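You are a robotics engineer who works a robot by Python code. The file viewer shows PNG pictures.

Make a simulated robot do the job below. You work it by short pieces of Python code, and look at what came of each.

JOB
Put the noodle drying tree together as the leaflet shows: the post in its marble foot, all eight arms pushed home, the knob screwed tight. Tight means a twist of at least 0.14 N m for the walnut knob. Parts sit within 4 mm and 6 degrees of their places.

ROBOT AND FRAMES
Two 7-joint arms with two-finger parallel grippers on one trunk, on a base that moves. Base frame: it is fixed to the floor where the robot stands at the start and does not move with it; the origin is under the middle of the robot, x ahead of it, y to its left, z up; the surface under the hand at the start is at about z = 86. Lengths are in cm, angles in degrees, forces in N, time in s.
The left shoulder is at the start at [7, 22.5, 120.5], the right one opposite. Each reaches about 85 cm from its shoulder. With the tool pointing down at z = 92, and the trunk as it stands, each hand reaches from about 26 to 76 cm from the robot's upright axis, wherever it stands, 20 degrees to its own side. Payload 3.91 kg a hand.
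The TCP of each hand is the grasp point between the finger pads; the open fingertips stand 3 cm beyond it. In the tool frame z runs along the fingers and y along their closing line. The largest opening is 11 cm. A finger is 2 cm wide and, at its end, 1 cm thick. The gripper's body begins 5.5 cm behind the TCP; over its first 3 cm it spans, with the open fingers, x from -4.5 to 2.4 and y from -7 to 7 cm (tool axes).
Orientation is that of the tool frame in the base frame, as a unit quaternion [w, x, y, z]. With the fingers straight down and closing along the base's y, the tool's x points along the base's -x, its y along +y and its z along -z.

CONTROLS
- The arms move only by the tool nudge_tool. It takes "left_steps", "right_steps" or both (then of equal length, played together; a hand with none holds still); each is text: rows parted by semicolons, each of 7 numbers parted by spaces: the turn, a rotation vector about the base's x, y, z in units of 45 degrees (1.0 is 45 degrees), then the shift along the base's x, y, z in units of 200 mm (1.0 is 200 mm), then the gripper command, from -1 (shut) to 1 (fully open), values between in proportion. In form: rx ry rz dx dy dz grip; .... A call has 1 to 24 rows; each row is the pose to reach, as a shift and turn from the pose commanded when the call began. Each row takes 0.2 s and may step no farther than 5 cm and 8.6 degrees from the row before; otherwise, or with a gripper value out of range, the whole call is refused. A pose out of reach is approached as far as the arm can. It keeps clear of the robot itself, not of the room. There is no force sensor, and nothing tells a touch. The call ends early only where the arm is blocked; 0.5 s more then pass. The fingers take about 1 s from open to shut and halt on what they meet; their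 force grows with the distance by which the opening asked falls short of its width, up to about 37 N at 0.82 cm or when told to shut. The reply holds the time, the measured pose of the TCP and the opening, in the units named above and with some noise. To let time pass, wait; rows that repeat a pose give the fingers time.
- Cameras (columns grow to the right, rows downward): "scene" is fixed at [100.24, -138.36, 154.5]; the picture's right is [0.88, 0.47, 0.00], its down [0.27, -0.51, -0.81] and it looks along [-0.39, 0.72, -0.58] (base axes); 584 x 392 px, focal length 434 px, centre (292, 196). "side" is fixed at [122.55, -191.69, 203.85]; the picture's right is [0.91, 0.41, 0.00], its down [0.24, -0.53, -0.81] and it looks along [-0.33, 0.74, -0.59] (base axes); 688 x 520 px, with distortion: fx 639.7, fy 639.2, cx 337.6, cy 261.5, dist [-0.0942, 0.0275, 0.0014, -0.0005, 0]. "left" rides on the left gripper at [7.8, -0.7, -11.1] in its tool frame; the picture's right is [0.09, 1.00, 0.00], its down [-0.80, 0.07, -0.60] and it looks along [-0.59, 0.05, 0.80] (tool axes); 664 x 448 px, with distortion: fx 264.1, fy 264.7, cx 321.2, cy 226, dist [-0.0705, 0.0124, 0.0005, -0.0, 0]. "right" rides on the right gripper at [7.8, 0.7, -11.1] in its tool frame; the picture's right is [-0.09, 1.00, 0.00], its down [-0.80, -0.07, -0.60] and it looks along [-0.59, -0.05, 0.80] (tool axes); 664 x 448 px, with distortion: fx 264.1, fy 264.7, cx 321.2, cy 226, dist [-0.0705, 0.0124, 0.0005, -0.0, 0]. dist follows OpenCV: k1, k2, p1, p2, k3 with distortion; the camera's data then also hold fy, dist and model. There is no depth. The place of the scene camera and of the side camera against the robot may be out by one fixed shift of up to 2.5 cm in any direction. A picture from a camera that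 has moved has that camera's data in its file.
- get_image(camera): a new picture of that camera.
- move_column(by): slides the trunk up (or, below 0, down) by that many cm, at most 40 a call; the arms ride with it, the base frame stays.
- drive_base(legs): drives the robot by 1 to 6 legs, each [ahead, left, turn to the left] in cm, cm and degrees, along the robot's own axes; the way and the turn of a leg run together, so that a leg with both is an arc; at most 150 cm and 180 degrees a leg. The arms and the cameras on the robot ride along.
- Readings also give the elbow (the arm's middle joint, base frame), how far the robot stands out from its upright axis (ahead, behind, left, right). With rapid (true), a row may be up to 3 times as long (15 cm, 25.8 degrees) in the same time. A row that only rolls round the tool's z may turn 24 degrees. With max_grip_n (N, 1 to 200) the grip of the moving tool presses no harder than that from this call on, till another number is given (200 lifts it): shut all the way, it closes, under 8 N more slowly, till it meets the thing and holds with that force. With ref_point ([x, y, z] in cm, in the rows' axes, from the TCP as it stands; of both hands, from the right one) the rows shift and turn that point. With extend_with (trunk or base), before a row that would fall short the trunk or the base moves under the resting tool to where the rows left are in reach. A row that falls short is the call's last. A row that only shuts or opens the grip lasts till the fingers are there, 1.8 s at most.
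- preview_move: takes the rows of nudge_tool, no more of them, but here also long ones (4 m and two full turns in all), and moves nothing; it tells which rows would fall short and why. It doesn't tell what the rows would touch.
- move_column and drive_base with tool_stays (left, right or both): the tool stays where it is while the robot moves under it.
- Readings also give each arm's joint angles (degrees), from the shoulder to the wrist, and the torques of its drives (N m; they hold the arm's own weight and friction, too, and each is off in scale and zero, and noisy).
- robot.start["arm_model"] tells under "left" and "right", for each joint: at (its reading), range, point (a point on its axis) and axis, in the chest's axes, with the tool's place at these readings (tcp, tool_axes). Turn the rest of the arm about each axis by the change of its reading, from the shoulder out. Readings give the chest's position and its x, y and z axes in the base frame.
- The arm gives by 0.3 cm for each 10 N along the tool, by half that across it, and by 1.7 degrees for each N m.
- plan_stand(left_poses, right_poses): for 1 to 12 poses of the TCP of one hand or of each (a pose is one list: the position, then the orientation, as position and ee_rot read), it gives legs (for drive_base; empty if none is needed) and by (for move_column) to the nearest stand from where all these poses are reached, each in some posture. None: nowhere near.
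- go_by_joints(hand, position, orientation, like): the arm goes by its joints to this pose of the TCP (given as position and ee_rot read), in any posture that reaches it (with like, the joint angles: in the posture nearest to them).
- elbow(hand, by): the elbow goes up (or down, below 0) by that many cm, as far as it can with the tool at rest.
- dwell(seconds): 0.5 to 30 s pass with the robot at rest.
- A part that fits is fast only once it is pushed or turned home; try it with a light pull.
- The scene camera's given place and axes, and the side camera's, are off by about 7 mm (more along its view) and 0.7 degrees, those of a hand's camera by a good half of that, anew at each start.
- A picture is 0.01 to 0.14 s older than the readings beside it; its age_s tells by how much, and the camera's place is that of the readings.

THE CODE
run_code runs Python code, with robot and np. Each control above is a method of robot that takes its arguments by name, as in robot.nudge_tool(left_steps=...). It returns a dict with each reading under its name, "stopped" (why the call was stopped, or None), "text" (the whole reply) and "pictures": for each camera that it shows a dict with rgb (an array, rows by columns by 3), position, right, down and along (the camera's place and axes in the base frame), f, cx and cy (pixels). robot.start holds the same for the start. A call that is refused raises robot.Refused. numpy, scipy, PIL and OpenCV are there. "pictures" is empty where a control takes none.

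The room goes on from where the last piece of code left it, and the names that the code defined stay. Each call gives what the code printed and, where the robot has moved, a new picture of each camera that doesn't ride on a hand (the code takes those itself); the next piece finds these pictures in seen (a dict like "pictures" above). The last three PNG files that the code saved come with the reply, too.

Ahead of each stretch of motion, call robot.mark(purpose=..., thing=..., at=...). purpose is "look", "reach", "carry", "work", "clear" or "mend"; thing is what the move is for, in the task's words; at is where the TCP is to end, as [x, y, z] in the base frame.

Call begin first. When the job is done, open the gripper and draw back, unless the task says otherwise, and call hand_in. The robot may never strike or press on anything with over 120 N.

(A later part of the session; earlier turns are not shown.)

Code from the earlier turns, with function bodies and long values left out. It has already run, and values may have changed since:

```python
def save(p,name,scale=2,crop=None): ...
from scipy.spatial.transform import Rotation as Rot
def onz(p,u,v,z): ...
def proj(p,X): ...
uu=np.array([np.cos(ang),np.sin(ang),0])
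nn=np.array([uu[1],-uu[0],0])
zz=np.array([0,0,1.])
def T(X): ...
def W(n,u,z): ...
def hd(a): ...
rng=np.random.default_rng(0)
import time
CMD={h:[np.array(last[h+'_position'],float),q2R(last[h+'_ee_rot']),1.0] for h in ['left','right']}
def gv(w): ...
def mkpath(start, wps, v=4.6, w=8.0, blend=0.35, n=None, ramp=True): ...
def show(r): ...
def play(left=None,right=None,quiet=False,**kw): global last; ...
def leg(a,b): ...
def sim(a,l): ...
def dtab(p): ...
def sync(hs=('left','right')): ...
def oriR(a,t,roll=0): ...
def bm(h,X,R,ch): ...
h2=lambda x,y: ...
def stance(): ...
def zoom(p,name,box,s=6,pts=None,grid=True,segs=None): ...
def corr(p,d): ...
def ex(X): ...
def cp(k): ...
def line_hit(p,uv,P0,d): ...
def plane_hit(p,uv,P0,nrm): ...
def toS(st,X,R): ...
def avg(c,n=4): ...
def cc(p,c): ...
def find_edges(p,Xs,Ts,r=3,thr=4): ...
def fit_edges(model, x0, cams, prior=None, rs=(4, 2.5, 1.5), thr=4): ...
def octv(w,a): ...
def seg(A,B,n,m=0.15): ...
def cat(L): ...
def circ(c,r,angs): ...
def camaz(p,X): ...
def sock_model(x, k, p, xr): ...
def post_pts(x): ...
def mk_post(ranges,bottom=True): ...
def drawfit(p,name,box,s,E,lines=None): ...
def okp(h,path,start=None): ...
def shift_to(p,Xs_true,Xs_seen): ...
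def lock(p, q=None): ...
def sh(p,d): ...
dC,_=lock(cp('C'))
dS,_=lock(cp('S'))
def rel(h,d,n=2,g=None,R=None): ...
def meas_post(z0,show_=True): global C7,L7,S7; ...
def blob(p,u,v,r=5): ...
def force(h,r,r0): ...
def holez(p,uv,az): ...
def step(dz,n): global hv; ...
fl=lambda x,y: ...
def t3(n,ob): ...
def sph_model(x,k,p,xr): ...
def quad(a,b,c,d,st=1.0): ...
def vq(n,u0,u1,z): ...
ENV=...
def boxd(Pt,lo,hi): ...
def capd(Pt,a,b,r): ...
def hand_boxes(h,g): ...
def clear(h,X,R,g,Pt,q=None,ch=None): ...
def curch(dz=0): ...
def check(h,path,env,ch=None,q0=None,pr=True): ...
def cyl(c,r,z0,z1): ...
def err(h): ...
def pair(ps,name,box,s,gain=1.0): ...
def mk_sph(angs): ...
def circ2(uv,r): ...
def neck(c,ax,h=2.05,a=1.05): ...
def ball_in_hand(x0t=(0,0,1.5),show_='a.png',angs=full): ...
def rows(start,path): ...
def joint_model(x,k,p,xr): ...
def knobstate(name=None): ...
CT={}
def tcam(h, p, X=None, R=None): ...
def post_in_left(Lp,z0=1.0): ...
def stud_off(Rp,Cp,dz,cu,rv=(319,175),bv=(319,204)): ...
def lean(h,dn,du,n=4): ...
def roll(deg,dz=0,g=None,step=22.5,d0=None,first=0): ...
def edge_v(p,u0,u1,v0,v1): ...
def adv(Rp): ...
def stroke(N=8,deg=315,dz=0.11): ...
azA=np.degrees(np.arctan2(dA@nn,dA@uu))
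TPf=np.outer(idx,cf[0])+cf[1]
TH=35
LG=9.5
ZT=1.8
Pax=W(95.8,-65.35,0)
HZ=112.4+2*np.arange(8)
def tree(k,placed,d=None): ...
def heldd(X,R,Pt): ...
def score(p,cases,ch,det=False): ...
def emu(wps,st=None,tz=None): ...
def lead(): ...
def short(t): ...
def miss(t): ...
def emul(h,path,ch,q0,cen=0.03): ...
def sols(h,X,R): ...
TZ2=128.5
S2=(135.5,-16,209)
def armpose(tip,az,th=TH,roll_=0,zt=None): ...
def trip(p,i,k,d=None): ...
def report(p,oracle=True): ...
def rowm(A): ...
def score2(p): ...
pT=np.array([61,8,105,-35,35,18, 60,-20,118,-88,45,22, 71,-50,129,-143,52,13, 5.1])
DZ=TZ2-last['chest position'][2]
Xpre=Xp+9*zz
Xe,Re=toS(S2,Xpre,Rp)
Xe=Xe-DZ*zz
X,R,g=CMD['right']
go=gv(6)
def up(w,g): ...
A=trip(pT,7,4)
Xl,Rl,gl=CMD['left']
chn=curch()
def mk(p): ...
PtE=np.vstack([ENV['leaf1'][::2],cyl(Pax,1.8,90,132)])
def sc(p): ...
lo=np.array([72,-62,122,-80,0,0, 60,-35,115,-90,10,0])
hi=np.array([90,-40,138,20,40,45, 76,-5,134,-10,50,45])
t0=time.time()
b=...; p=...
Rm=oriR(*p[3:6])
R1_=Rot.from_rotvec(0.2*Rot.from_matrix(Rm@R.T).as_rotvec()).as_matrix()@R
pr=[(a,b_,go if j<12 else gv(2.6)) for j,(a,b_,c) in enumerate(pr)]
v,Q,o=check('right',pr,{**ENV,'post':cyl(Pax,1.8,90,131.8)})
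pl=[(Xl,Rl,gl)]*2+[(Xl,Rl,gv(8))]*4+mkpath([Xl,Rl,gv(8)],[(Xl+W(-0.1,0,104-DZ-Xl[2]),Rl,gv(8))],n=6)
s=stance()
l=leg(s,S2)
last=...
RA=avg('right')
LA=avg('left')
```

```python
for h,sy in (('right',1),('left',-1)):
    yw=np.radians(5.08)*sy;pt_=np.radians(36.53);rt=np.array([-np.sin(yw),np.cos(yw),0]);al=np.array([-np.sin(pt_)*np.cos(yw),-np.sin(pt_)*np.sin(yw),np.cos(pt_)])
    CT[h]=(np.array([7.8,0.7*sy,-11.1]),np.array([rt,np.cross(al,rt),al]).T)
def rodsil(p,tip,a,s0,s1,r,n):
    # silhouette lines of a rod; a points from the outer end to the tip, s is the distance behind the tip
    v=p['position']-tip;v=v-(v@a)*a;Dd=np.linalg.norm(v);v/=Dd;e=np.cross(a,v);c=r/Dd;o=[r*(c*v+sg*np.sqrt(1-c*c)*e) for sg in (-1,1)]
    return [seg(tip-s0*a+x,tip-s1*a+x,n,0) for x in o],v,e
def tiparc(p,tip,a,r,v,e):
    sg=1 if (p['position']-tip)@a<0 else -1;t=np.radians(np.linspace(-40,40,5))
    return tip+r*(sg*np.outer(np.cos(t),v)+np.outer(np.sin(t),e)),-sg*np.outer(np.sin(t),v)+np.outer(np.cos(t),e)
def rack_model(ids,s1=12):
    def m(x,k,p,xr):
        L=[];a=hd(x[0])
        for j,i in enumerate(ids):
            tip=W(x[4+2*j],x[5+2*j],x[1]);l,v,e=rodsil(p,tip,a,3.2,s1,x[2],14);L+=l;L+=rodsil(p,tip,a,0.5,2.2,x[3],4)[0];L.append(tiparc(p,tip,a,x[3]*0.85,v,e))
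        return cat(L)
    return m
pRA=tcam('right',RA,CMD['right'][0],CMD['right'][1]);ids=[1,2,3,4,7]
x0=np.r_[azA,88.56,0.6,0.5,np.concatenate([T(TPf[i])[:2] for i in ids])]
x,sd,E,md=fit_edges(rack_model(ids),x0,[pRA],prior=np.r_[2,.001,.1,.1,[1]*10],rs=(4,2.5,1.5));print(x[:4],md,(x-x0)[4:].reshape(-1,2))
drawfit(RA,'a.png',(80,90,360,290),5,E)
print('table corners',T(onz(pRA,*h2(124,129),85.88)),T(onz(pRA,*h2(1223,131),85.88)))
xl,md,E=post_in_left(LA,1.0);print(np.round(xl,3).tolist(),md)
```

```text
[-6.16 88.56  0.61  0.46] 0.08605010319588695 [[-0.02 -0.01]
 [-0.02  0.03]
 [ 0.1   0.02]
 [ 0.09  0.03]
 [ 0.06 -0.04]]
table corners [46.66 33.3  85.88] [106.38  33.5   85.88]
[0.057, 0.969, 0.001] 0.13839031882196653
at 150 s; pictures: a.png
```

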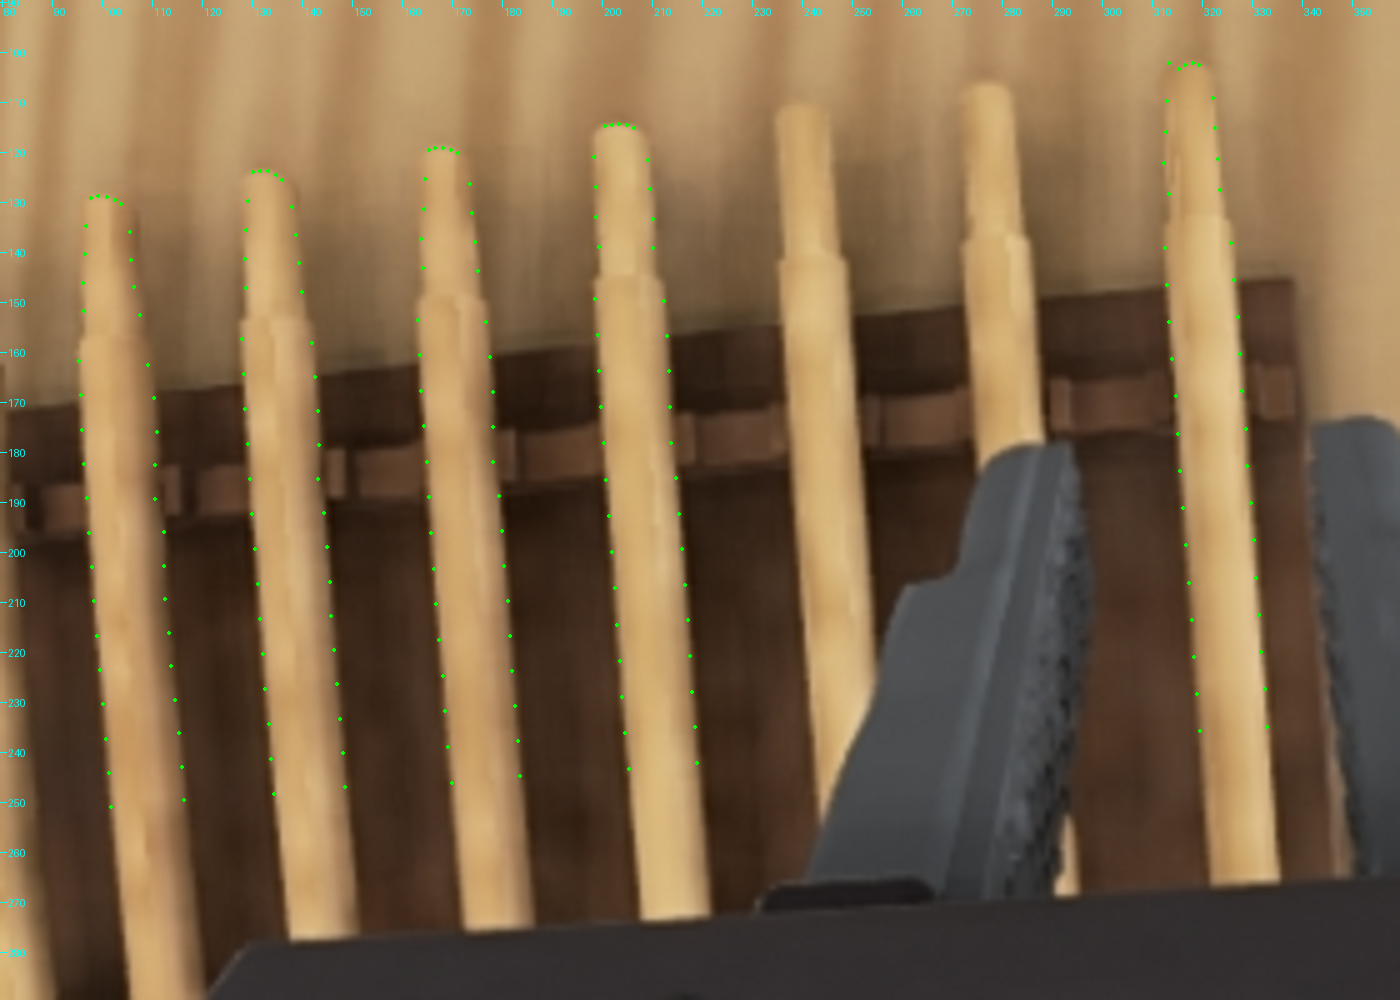

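```python
def descend(Xp,Rp,g):
    X,R,_=CMD['right'];h=X[2]-Xp[2];fr=np.array([.86,.64,.45,.30,.19,.10,.035,0]);lat=np.array([.7,.3,.05,0,0,0,0,0]);rv=Rot.from_matrix(R@Rp.T).as_rotvec()
    return [(Xp+(X-Xp)*[l,l,f_],Rot.from_rotvec(rv*l).as_matrix()@Rp,g) for f_,l in zip(fr,lat)]
Xp,Rp=armpose(TPf[7]+W(0.06,0,0),azA)
pr=descend(Xp,Rp,gv(2.6));Xl,Rl,_=CMD['left'];pl=[(Xl,Rl,-1)]*len(pr)
if okp('right',pr):
    robot.mark(purpose='reach',thing='arm',at=Xp.tolist())
    play(left=pl,right=pr)
def arm_in_tool(Rp_,name='a.png',fixr=None,tipx=None):
    pt=tcam('right',Rp_)
    def m(x,k,p,xr):  # tip x,y,z; pitch, yaw; r shaft, r peg
        t=np.radians(x[3]);a=np.array([np.cos(t),np.radians(x[4]),np.sin(t)]);a/=np.linalg.norm(a)
        l,v,e=rodsil(p,x[:3],a,3.0,7.5,x[5],20);return cat(l+rodsil(p,x[:3],a,0.5,2.3,x[6],6)[0]+[tiparc(p,x[:3],a,x[6]*0.85,v,e)])
    t=np.radians(TH);x0=np.r_[tipx if tipx is not None else [LG*np.cos(t),0,ZT+LG*np.sin(t)],TH,0,0.6,0.47]
    x,sd,E,md=fit_edges(m,x0,[pt],prior=np.array([1,1,1,.3,2,.002,.05]) if fixr is None else fixr,rs=(6,3,1.5),thr=3)
    print('arm in tool',np.round(x,3).tolist(),round(md,2))
    if name: drawfit(Rp_,name,(250,0,390,270),5,E)
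    return x
RB=avg('right');xa=arm_in_tool(RB);print(LG*np.cos(np.radians(TH)),ZT+LG*np.sin(np.radians(TH)))
```

```text
t 151.8 stopped None
  left T [ 96.75 -65.18 104.08] err [-0.02  0.02  0.  ] rot err [-0.25  0.04 -0.09] open 3.79 q [64, 26, -96, 78, 18, 9, 70] elbow [150. -61. 116.]
  right T [77.58 16.59 89.83] err [ 0.02 -0.02 -0.21] rot err [-0.06 -0.15  0.05] open 2.59 q [52, 117, -109, 99, -57, -19, 40] elbow [ 93.  11. 135.]
arm in tool [7.763, 0.044, 6.643, 35.024, 0.025, 0.6, 0.473] 0.1
7.781944420745422 7.248976145334937
at 152 s; pictures: scene, side, a.png
```

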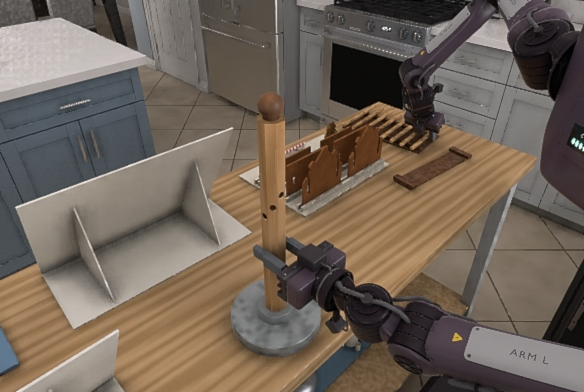

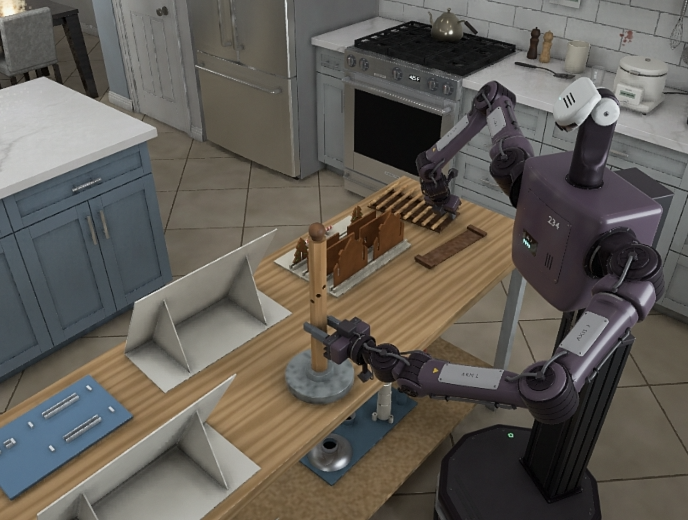

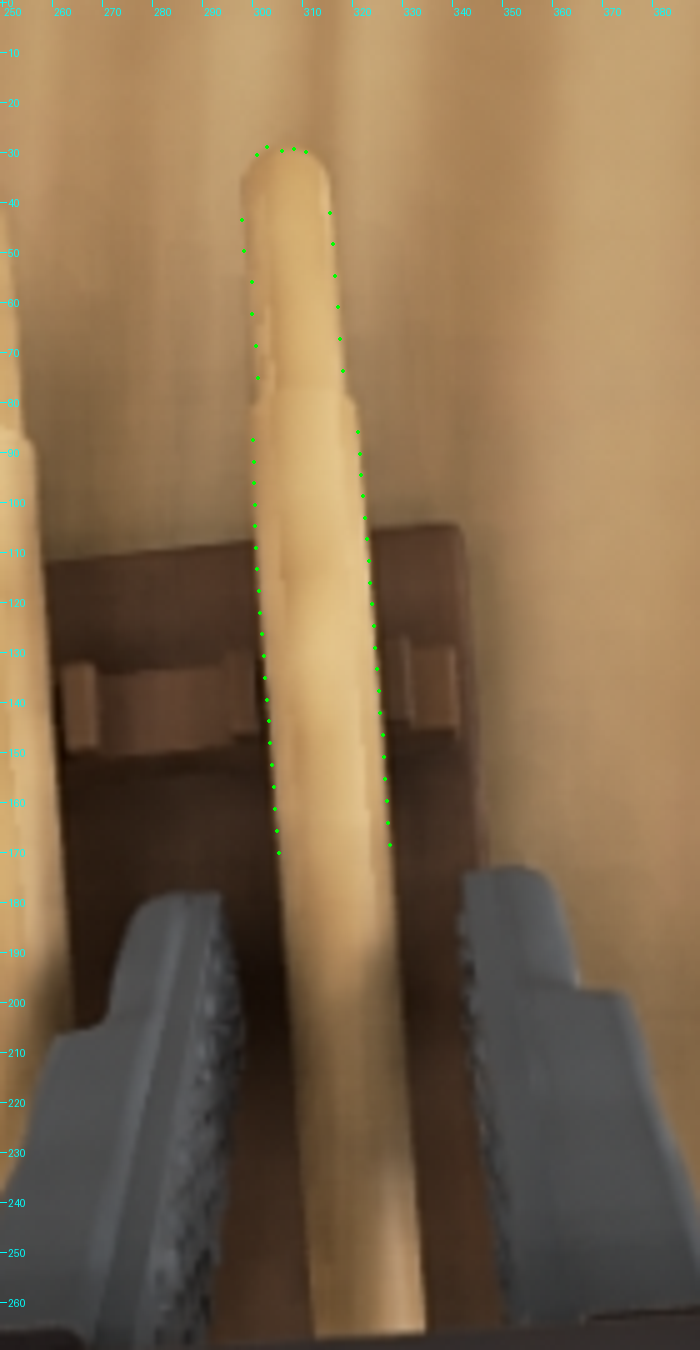

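```python
Pax=W(95.85,-65.1,0)
def carry_path(i,k,d,p=None):
    A=trip(pT if p is None else p,i,k,d);X,R,g=CMD['right'];A[1]=(X+5*zz,R,-1)
    return mkpath([X,R,-1],[(X+1.2*zz,R,-1)]+A[1:],v=4.6,w=8,blend=0.6)
X,R,g=CMD['right'];pc=carry_path(7,4,-0.8);print(len(pc))
if okp('right',pc):
    play(right=[(X,R,-1)],quiet=True);print('open',last['right_opening'])
    if 0.9<last['right_opening']<1.4:
        robot.mark(purpose='carry',thing='arm',at=pc[-1][0].tolist())
        play(right=pc)
        RC=avg('right');CC=avg('scene');SC=avg('side');xa=arm_in_tool(RC,None);zoom(RC,'a.png',(230,0,400,150),7);pair([CC],'b.png',(230,80,400,240),7,1.2)
```

```text
29
open 1.12
t 159.3 stopped None
  left T [ 96.76 -65.24 104.07] err [-0.01 -0.04 -0.01] rot err [-0.12  0.23 -0.09] open 3.79 q [64, 25, -97, 78, 19, 9, 70] elbow [149. -60. 116.]
  right T [ 95.77 -51.07 121.75] err [ 0.12  0.1  -0.12] rot err [-0.41  0.09 -0.2 ] open 1.12 q [120, 63, -94, 121, -72, 6, -57] elbow [ 84. -10. 137.]
arm in tool [7.759, 0.048, 6.683, 35.006, -0.002, 0.6, 0.483] 0.07
at 159 s; pictures: scene, side, a.png, b.png
```

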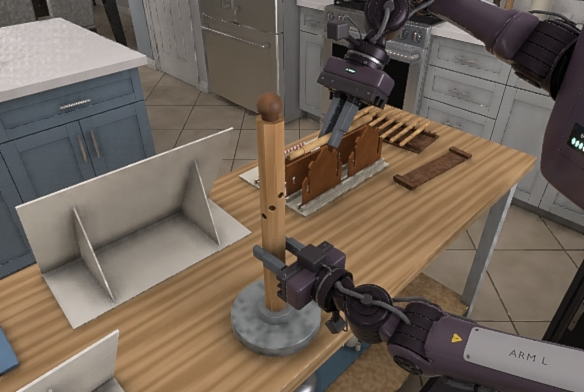

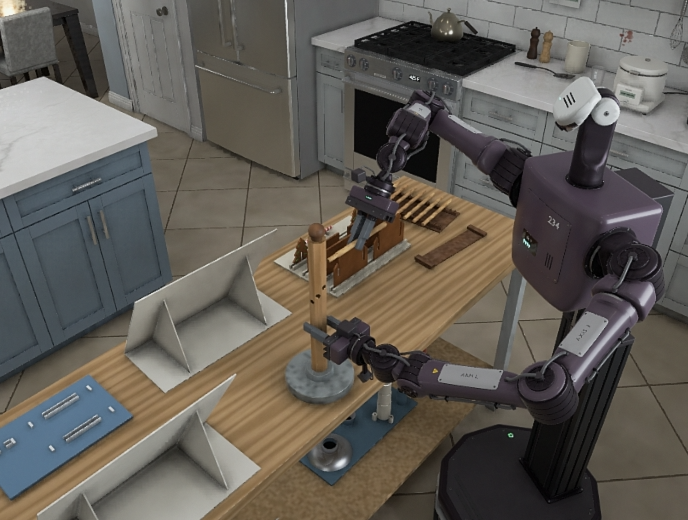

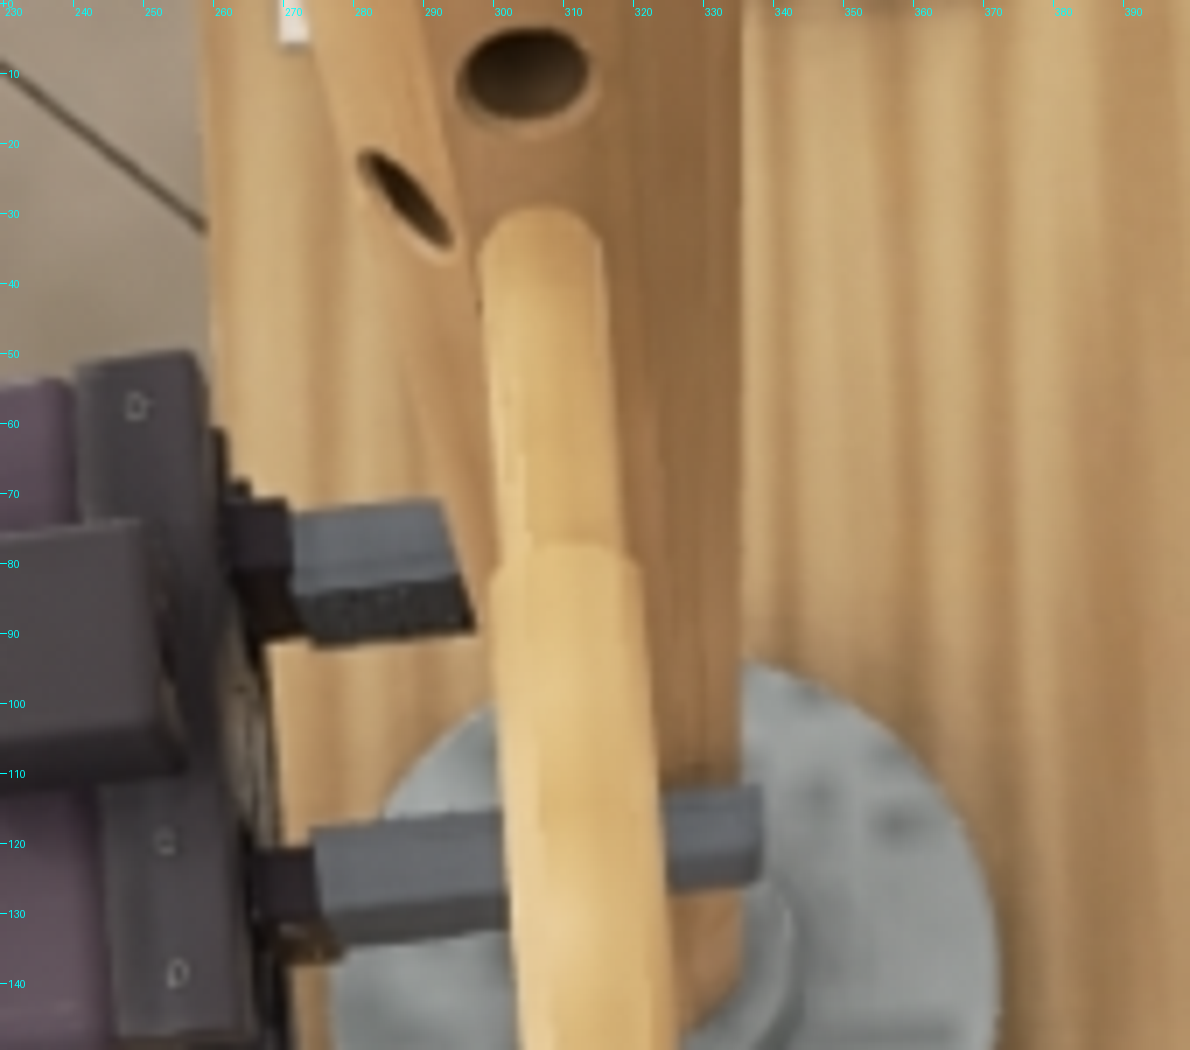

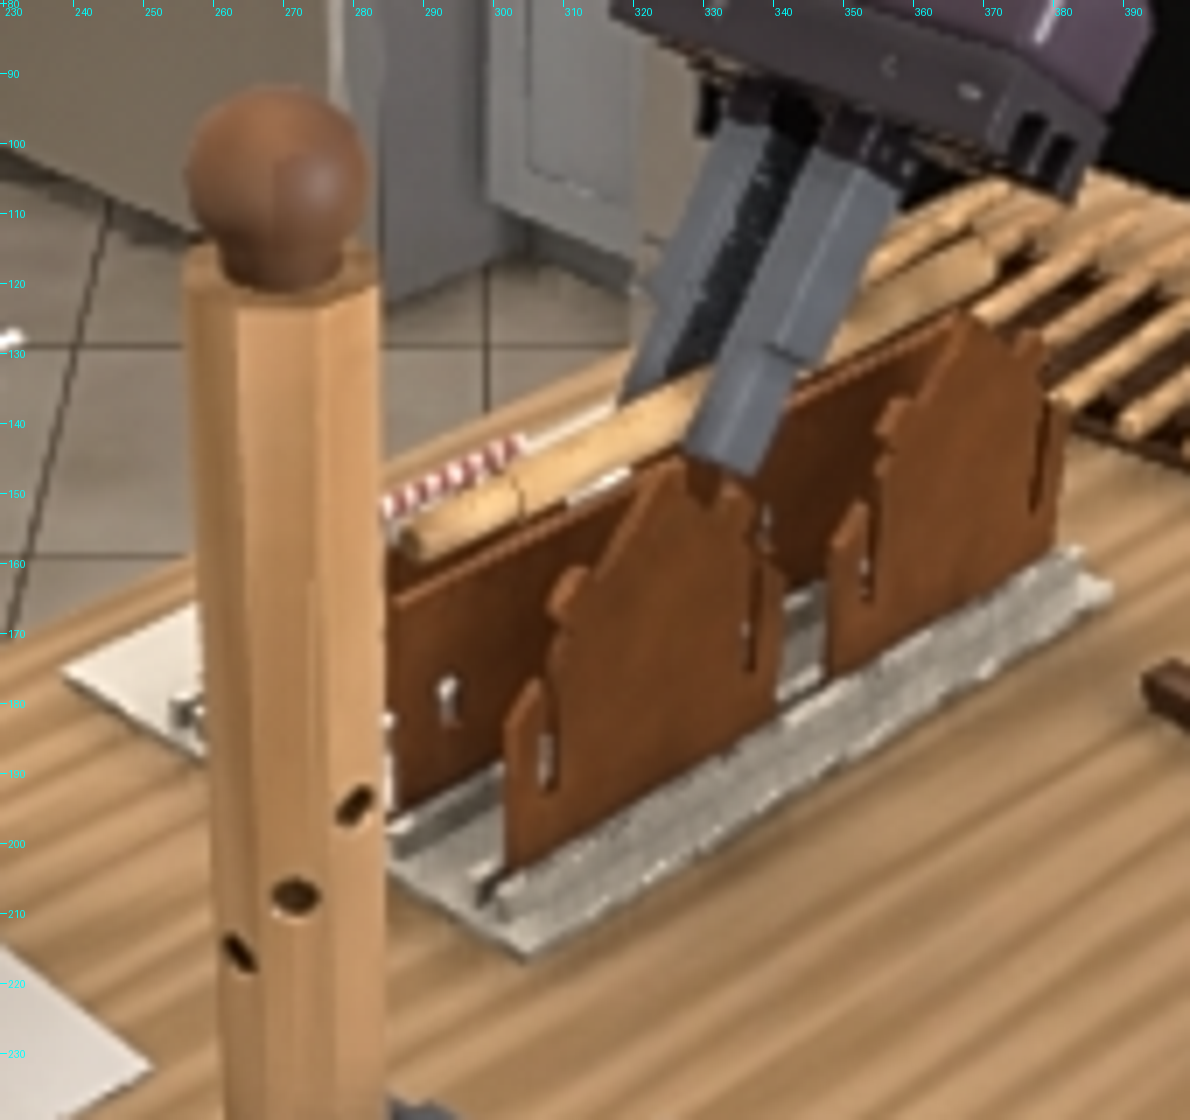

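```python
import inspect
zoom(RC,'a.png',(250,0,390,120),8)
save(CC,'b.png',4,(220,90,400,260))
save(RC,'c.png',1.5)
```

```text
at 159 s; pictures: a.png, b.png, c.png
```

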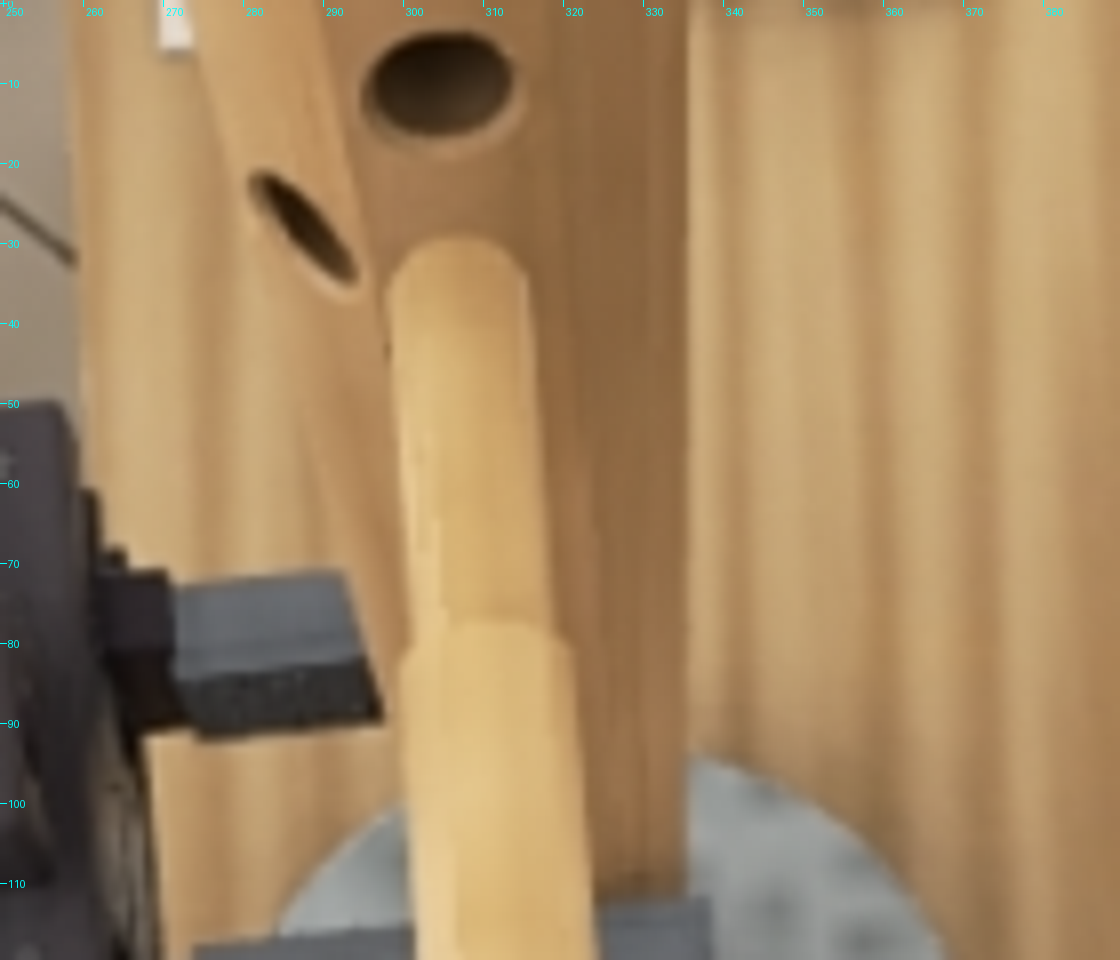

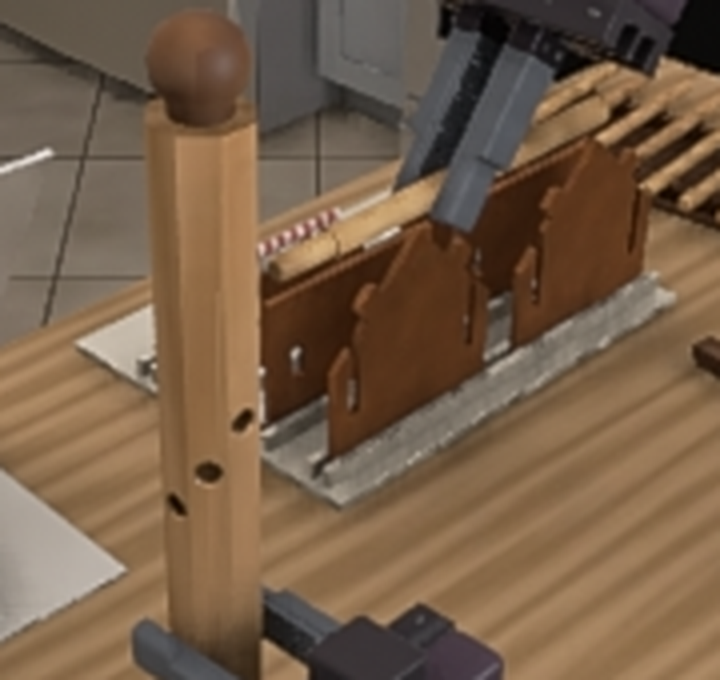

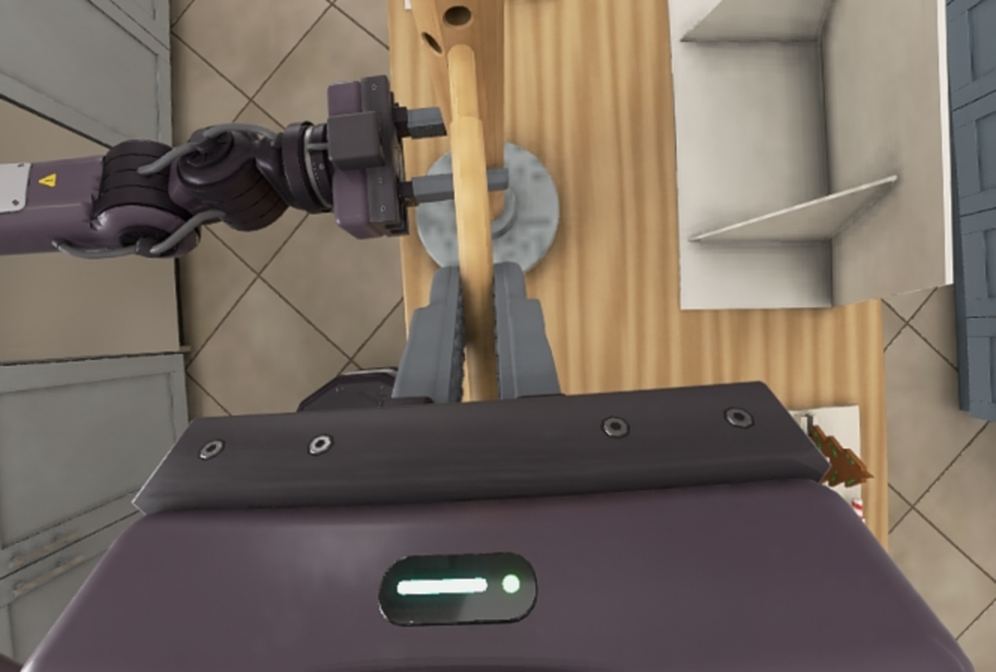

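```python
RC2=avg('right',6);CC2=avg('scene',8);SC2=avg('side',8)
Xc,Rcm,_=CMD['right'];print(T(Xc),T(np.array(last['right_position'])))
pR=tcam('right',RC2,Xc,Rcm);pCs=sh(cc(CC2,'scene'),dC)
print(T(pR['position']),T(pCs['position']),T(cc(SC2,'side')['position']))
def holec(c,az,z): return c+1.9*hd(az)+z*zz
for k in range(8):
    H=holec(Pax,179.2-45*k,HZ[k]);print(k,proj(pR,H).round(1),proj(pCs,H).round(1))
tipT=Xc+Rcm@np.array([7.759,0.048,6.683]);tipT2=Xc+Rcm@np.array([7.78,0.04,7.08])
print(T(tipT),T(tipT2),proj(pR,[tipT,tipT2]),proj(pCs,[tipT,tipT2]))
zoom(CC2,'b.png',(250,110,350,225),9)
ps_=sh(cc(SC2,'side'),dS);uv=proj(ps_,tipT)[0];print(uv)
zoom(SC2,'c.png',(int(uv[0])-40,int(uv[1])-40,int(uv[0])+60,int(uv[1])+60),9)
zoom(RC2,'a.png',(270,0,345,60),14)
```

```text
[ 95.66 -51.17 121.87] [ 95.77 -51.07 121.75]
[ 94.8  -51.1  135.07] [ 137.27 -101.18  154.26] [ 174.67 -144.88  203.57]
0 [[311.8  38.8]] [[265.3 214.9]]
1 [[293.5  30.8]] [[273.4 206.8]]
2 [[283.   30.2]] [[282.  193.9]]
3 [[286.8  27.5]] [[285.6 178. ]]
4 [[304.3   9.5]] [[281.8 162. ]]
5 [[325.7 -34.4]] [[272.7 148.6]]
6 [[ 334.5 -108.2]] [[262.9 138.5]]
7 [[ 315.8 -222.1]] [[257.8 130.3]]
[ 95.75 -61.36 120.85] [ 95.76 -61.6  120.54] [[306.58  34.42]
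 [306.73  34.09]] [[290.26 154.91]
 [289.18 157.28]]
[328.73 258.5 ]
at 159 s; pictures: b.png, c.png, a.png
```

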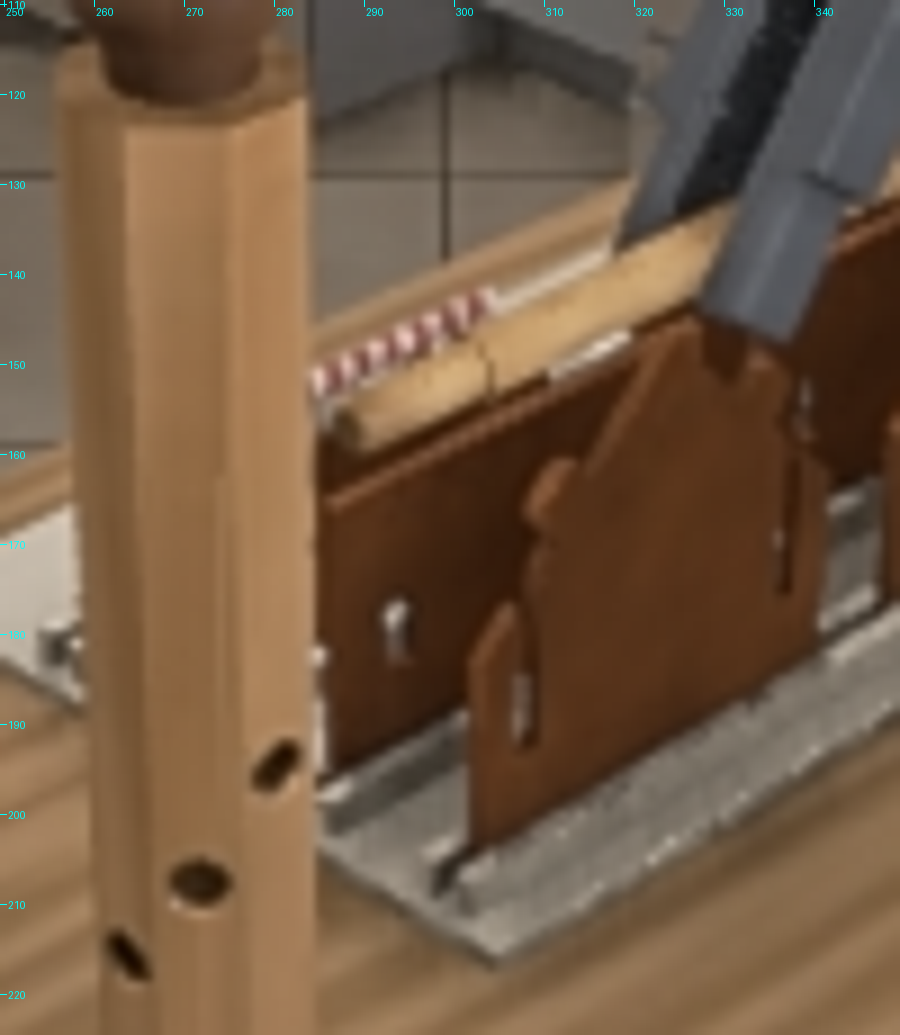

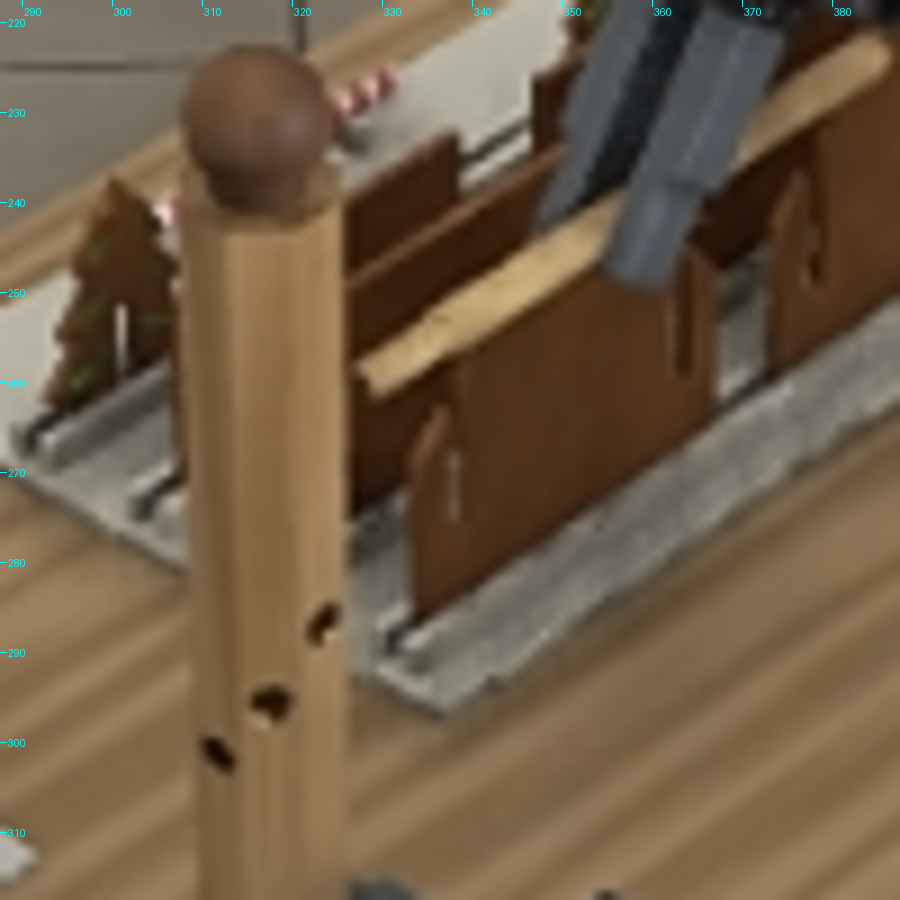

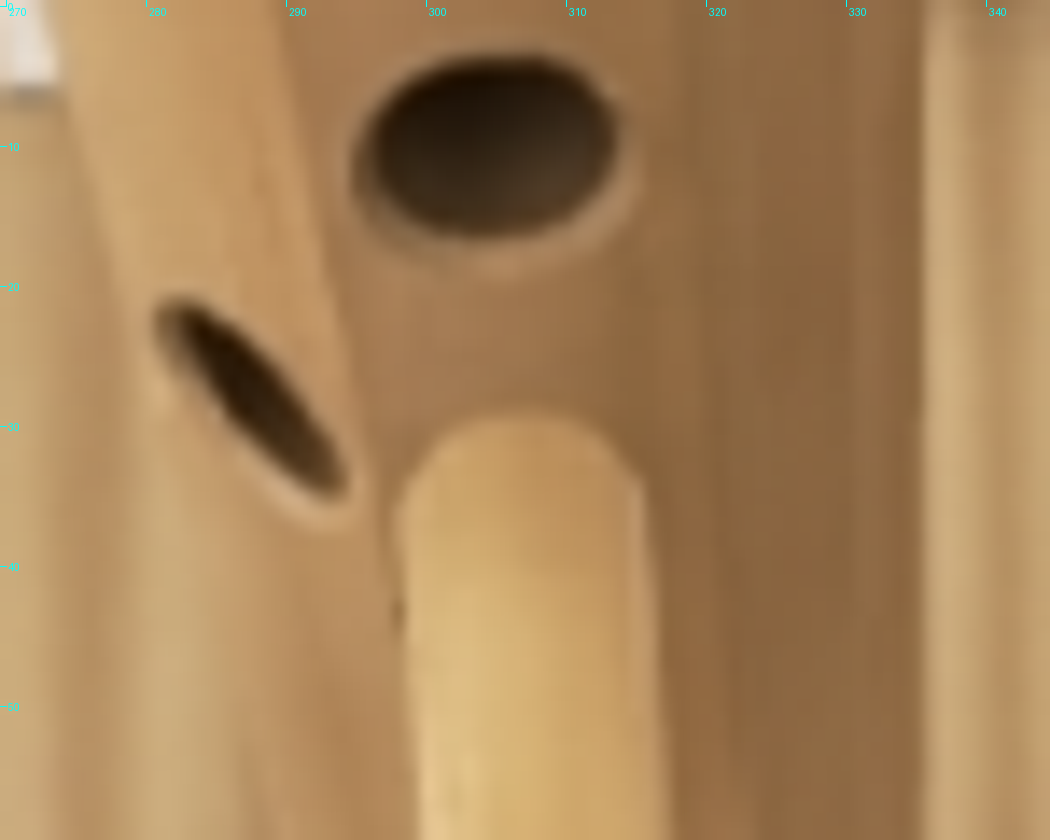

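```python
def pframe(x):
    # x: n,u (at z=120), dz, az of hole 4, lean n, lean u (deg)
    ax=zz+np.radians(x[4])*nn+np.radians(x[5])*uu;ax/=np.linalg.norm(ax);c=W(x[0],x[1],120+x[2])
    def f(a): v=hd(a);v=v-(v@ax)*ax;return v/np.linalg.norm(v)
    return c,ax,f
def holepos(x,k):
    c,ax,f=pframe(x);n_=f(x[3]-45*(k-4));return c+(HZ[k]-120)*ax+1.9*n_,n_,ax
def hole_edges(x,k,p,ro=0.58,ri=0.5,n=7,parts='tb'):
    H,n_,ax=holepos(x,k);v=p['position']-H;v=v-(v@n_)*n_;v/=np.linalg.norm(v);e=np.cross(n_,v);t=np.radians(np.linspace(-60,60,n));L=[]
    if 't' in parts: L.append((H+ro*(np.outer(np.cos(t),v)+np.outer(np.sin(t),e)),-np.outer(np.sin(t),v)+np.outer(np.cos(t),e)))
    t=np.radians(np.linspace(-85,85,n+2))
    if 'b' in parts: L.append((H-(ro-ri)*n_+ri*(-np.outer(np.cos(t),v)+np.outer(np.sin(t),e)),np.outer(np.sin(t),v)+np.outer(np.cos(t),e)))
    return L
def post_edges(x,xr,p,zr,which='sil',n=None):
    c,ax,f=pframe(x);cr,axr,fr=pframe(xr);Rv=1.9/np.cos(np.pi/8);A=22.5+45*np.arange(8)
    Vr=np.array([cr+Rv*fr(xr[3]+a) for a in A]);w=cr-p['position'];w[2]=0;e=np.cross(w,zz);dd=Vr-p['position'];s=(dd@e)/(dd@w)
    ids={'sil':[s.argmin(),s.argmax()],'l':[s.argmin()],'r':[s.argmax()]}[which] if isinstance(which,str) else which
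    return [seg(c+Rv*f(x[3]+A[i])+(zr[0]-120)*ax,c+Rv*f(x[3]+A[i])+(zr[1]-120)*ax,n or int(zr[1]-zr[0])*2,0) for i in ids]
def armdir(y): return -(np.cos(np.radians(y[4]))*hd(y[3])+np.sin(np.radians(y[4]))*zz)
def arm_edges(y,p,r,rp,s1=7.5,peg=True):
    tip=W(*y[:3]);a=armdir(y);l,v,e=rodsil(p,tip,a,3.0,s1,r,16)
    if peg: l=l+rodsil(p,tip,a,0.5,2.3,rp,6)[0]+[tiparc(p,tip,a,rp*0.85,v,e)]
    return l
def jm(x,k,p,xr):
    P_=x[:6];y=x[6:11];r,rp,ro,ri=x[11:15];sft=W(*x[15:18]) if k==1 else 0
    L=arm_edges(y,p,r,rp,7.5 if k==0 else 7)
    if k==0: L+=hole_edges(P_,4,p,ro,ri,9)+hole_edges(P_,3,p,ro,ri)+post_edges(P_,xr[:6],p,(108,120.5),'r')+post_edges(P_,xr[:6],p,(117,119.5),'l')+post_edges(P_,xr[:6],p,(117.5,121),[0])
    else:
        for j in (0,1,2): L+=hole_edges(P_,j,p,ro,ri,5)
        L+=post_edges(P_,xr[:6],p,(108,127.5),'sil')
    X_,T_=cat(L);return X_+sft,T_
x0=np.r_[95.85,-65.1,0,-0.8,0,0, T(tipT2),-0.8,0, 0.6,0.48,0.58,0.5, 0,-0.2,-0.1]
pr_=np.r_[.5,.5,.3,3,1,1, .5,.5,.5,1,1, .02,.02,.03,.03, .3,.3,.3]
xj,sd,E,md=fit_edges(jm,x0,[pR,pCs],prior=pr_,rs=(2.5,1.5,1.2),thr=3)
print(xj.round(3).tolist(),sd.round(3).tolist(),md)
H,n_,ax=holepos(xj,4);tp=W(*xj[6:9]);print('hole',T(H),'tip',T(tp),'diff',T(H-tp),'tip in tool',Rcm.T@(tp-Xc), 'dir in tool',Rcm.T@armdir(xj[6:11]))
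drawfit(RC2,'a.png',(260,0,350,130),8,E[:1]);drawfit(CC2,'b.png',(250,110,350,250),7,E[1:])
```

```text
[95.861, -65.224, -0.246, -1.255, -0.032, 0.861, 95.777, -61.641, 120.462, -0.785, -0.521, 0.616, 0.495, 0.56, 0.503, -0.099, -0.06, 0.094] [0.01, 0.049, 0.061, 0.352, 0.083, 0.115, 0.008, 0.049, 0.067, 0.083, 0.362, 0.005, 0.006, 0.018, 0.005, 0.154, 0.146, 0.157] 0.12587515709541852
hole [ 95.82 -63.32 120.13] tip [ 95.78 -61.64 120.46] diff [ 0.04 -1.68 -0.34] tip in tool [7.77 0.02 7.16] dir in tool [0.82 0.   0.57]
at 159 s; pictures: a.png, b.png
```

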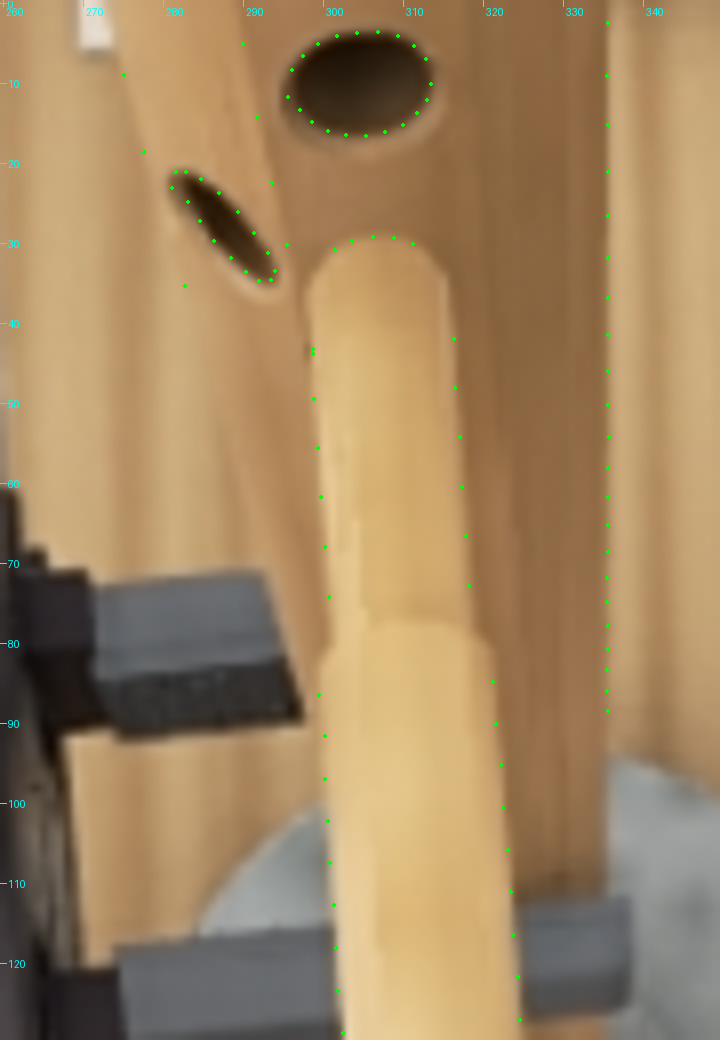

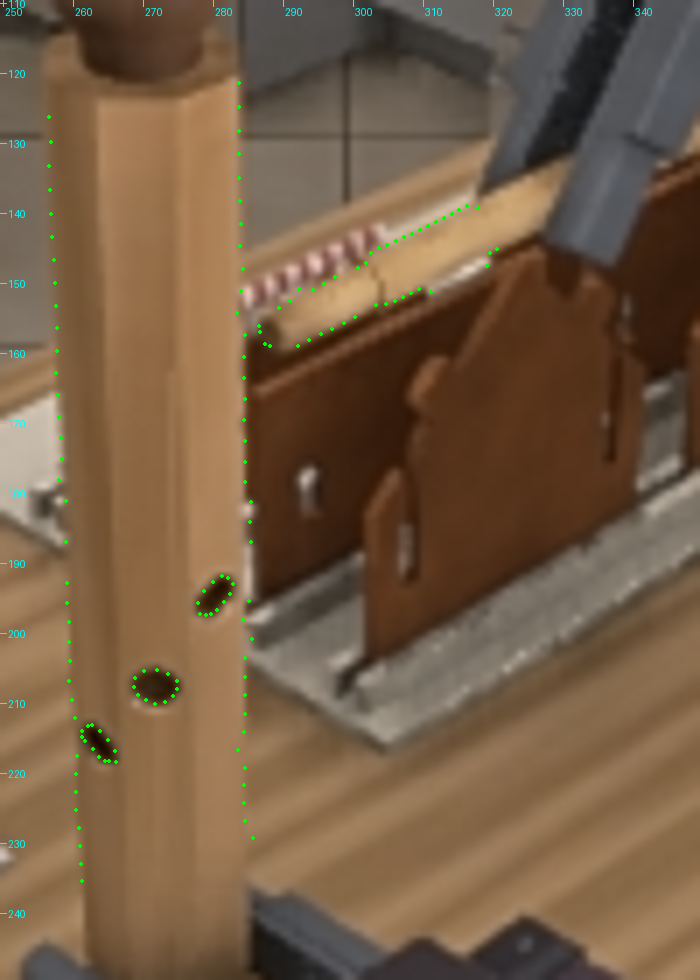

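```python
Hh,nh,axh=holepos(xj,4);tp=W(*xj[6:9]);dv=Hh+0.25*nh-tp;print(T(dv))
X,R,g=CMD['right']
robot.mark(purpose='carry',thing='arm',at=(X+dv).tolist())
lat=dv-(dv@nh)*nh
p=[(X+lat*a+(dv@nh)*nh*b,R,-1) for a,b in ((.6,.35),(1,.75),(1,1))]
r=play(right=p);rb=r
RD=avg('right',6);CD=avg('scene',8)
zoom(RD,'a.png',(270,0,345,70),12);zoom(CD,'b.png',(250,130,340,225),9)
```

```text
[ 0.04 -1.43 -0.34]
t 160.1 stopped None
  left T [ 96.73 -65.26 104.07] err [-0.03 -0.06 -0.01] rot err [-0.12  0.23 -0.09] open 3.79 q [64, 25, -97, 78, 19, 9, 70] elbow [150. -60. 116.]
  right T [ 95.65 -52.56 121.38] err [-0.04  0.03 -0.15] rot err [-0.29  0.   -0.24] open 1.12 q [119, 60, -94, 118, -71, 5, -57] elbow [ 84. -12. 137.]
at 160 s; pictures: scene, side, a.png, b.png
```

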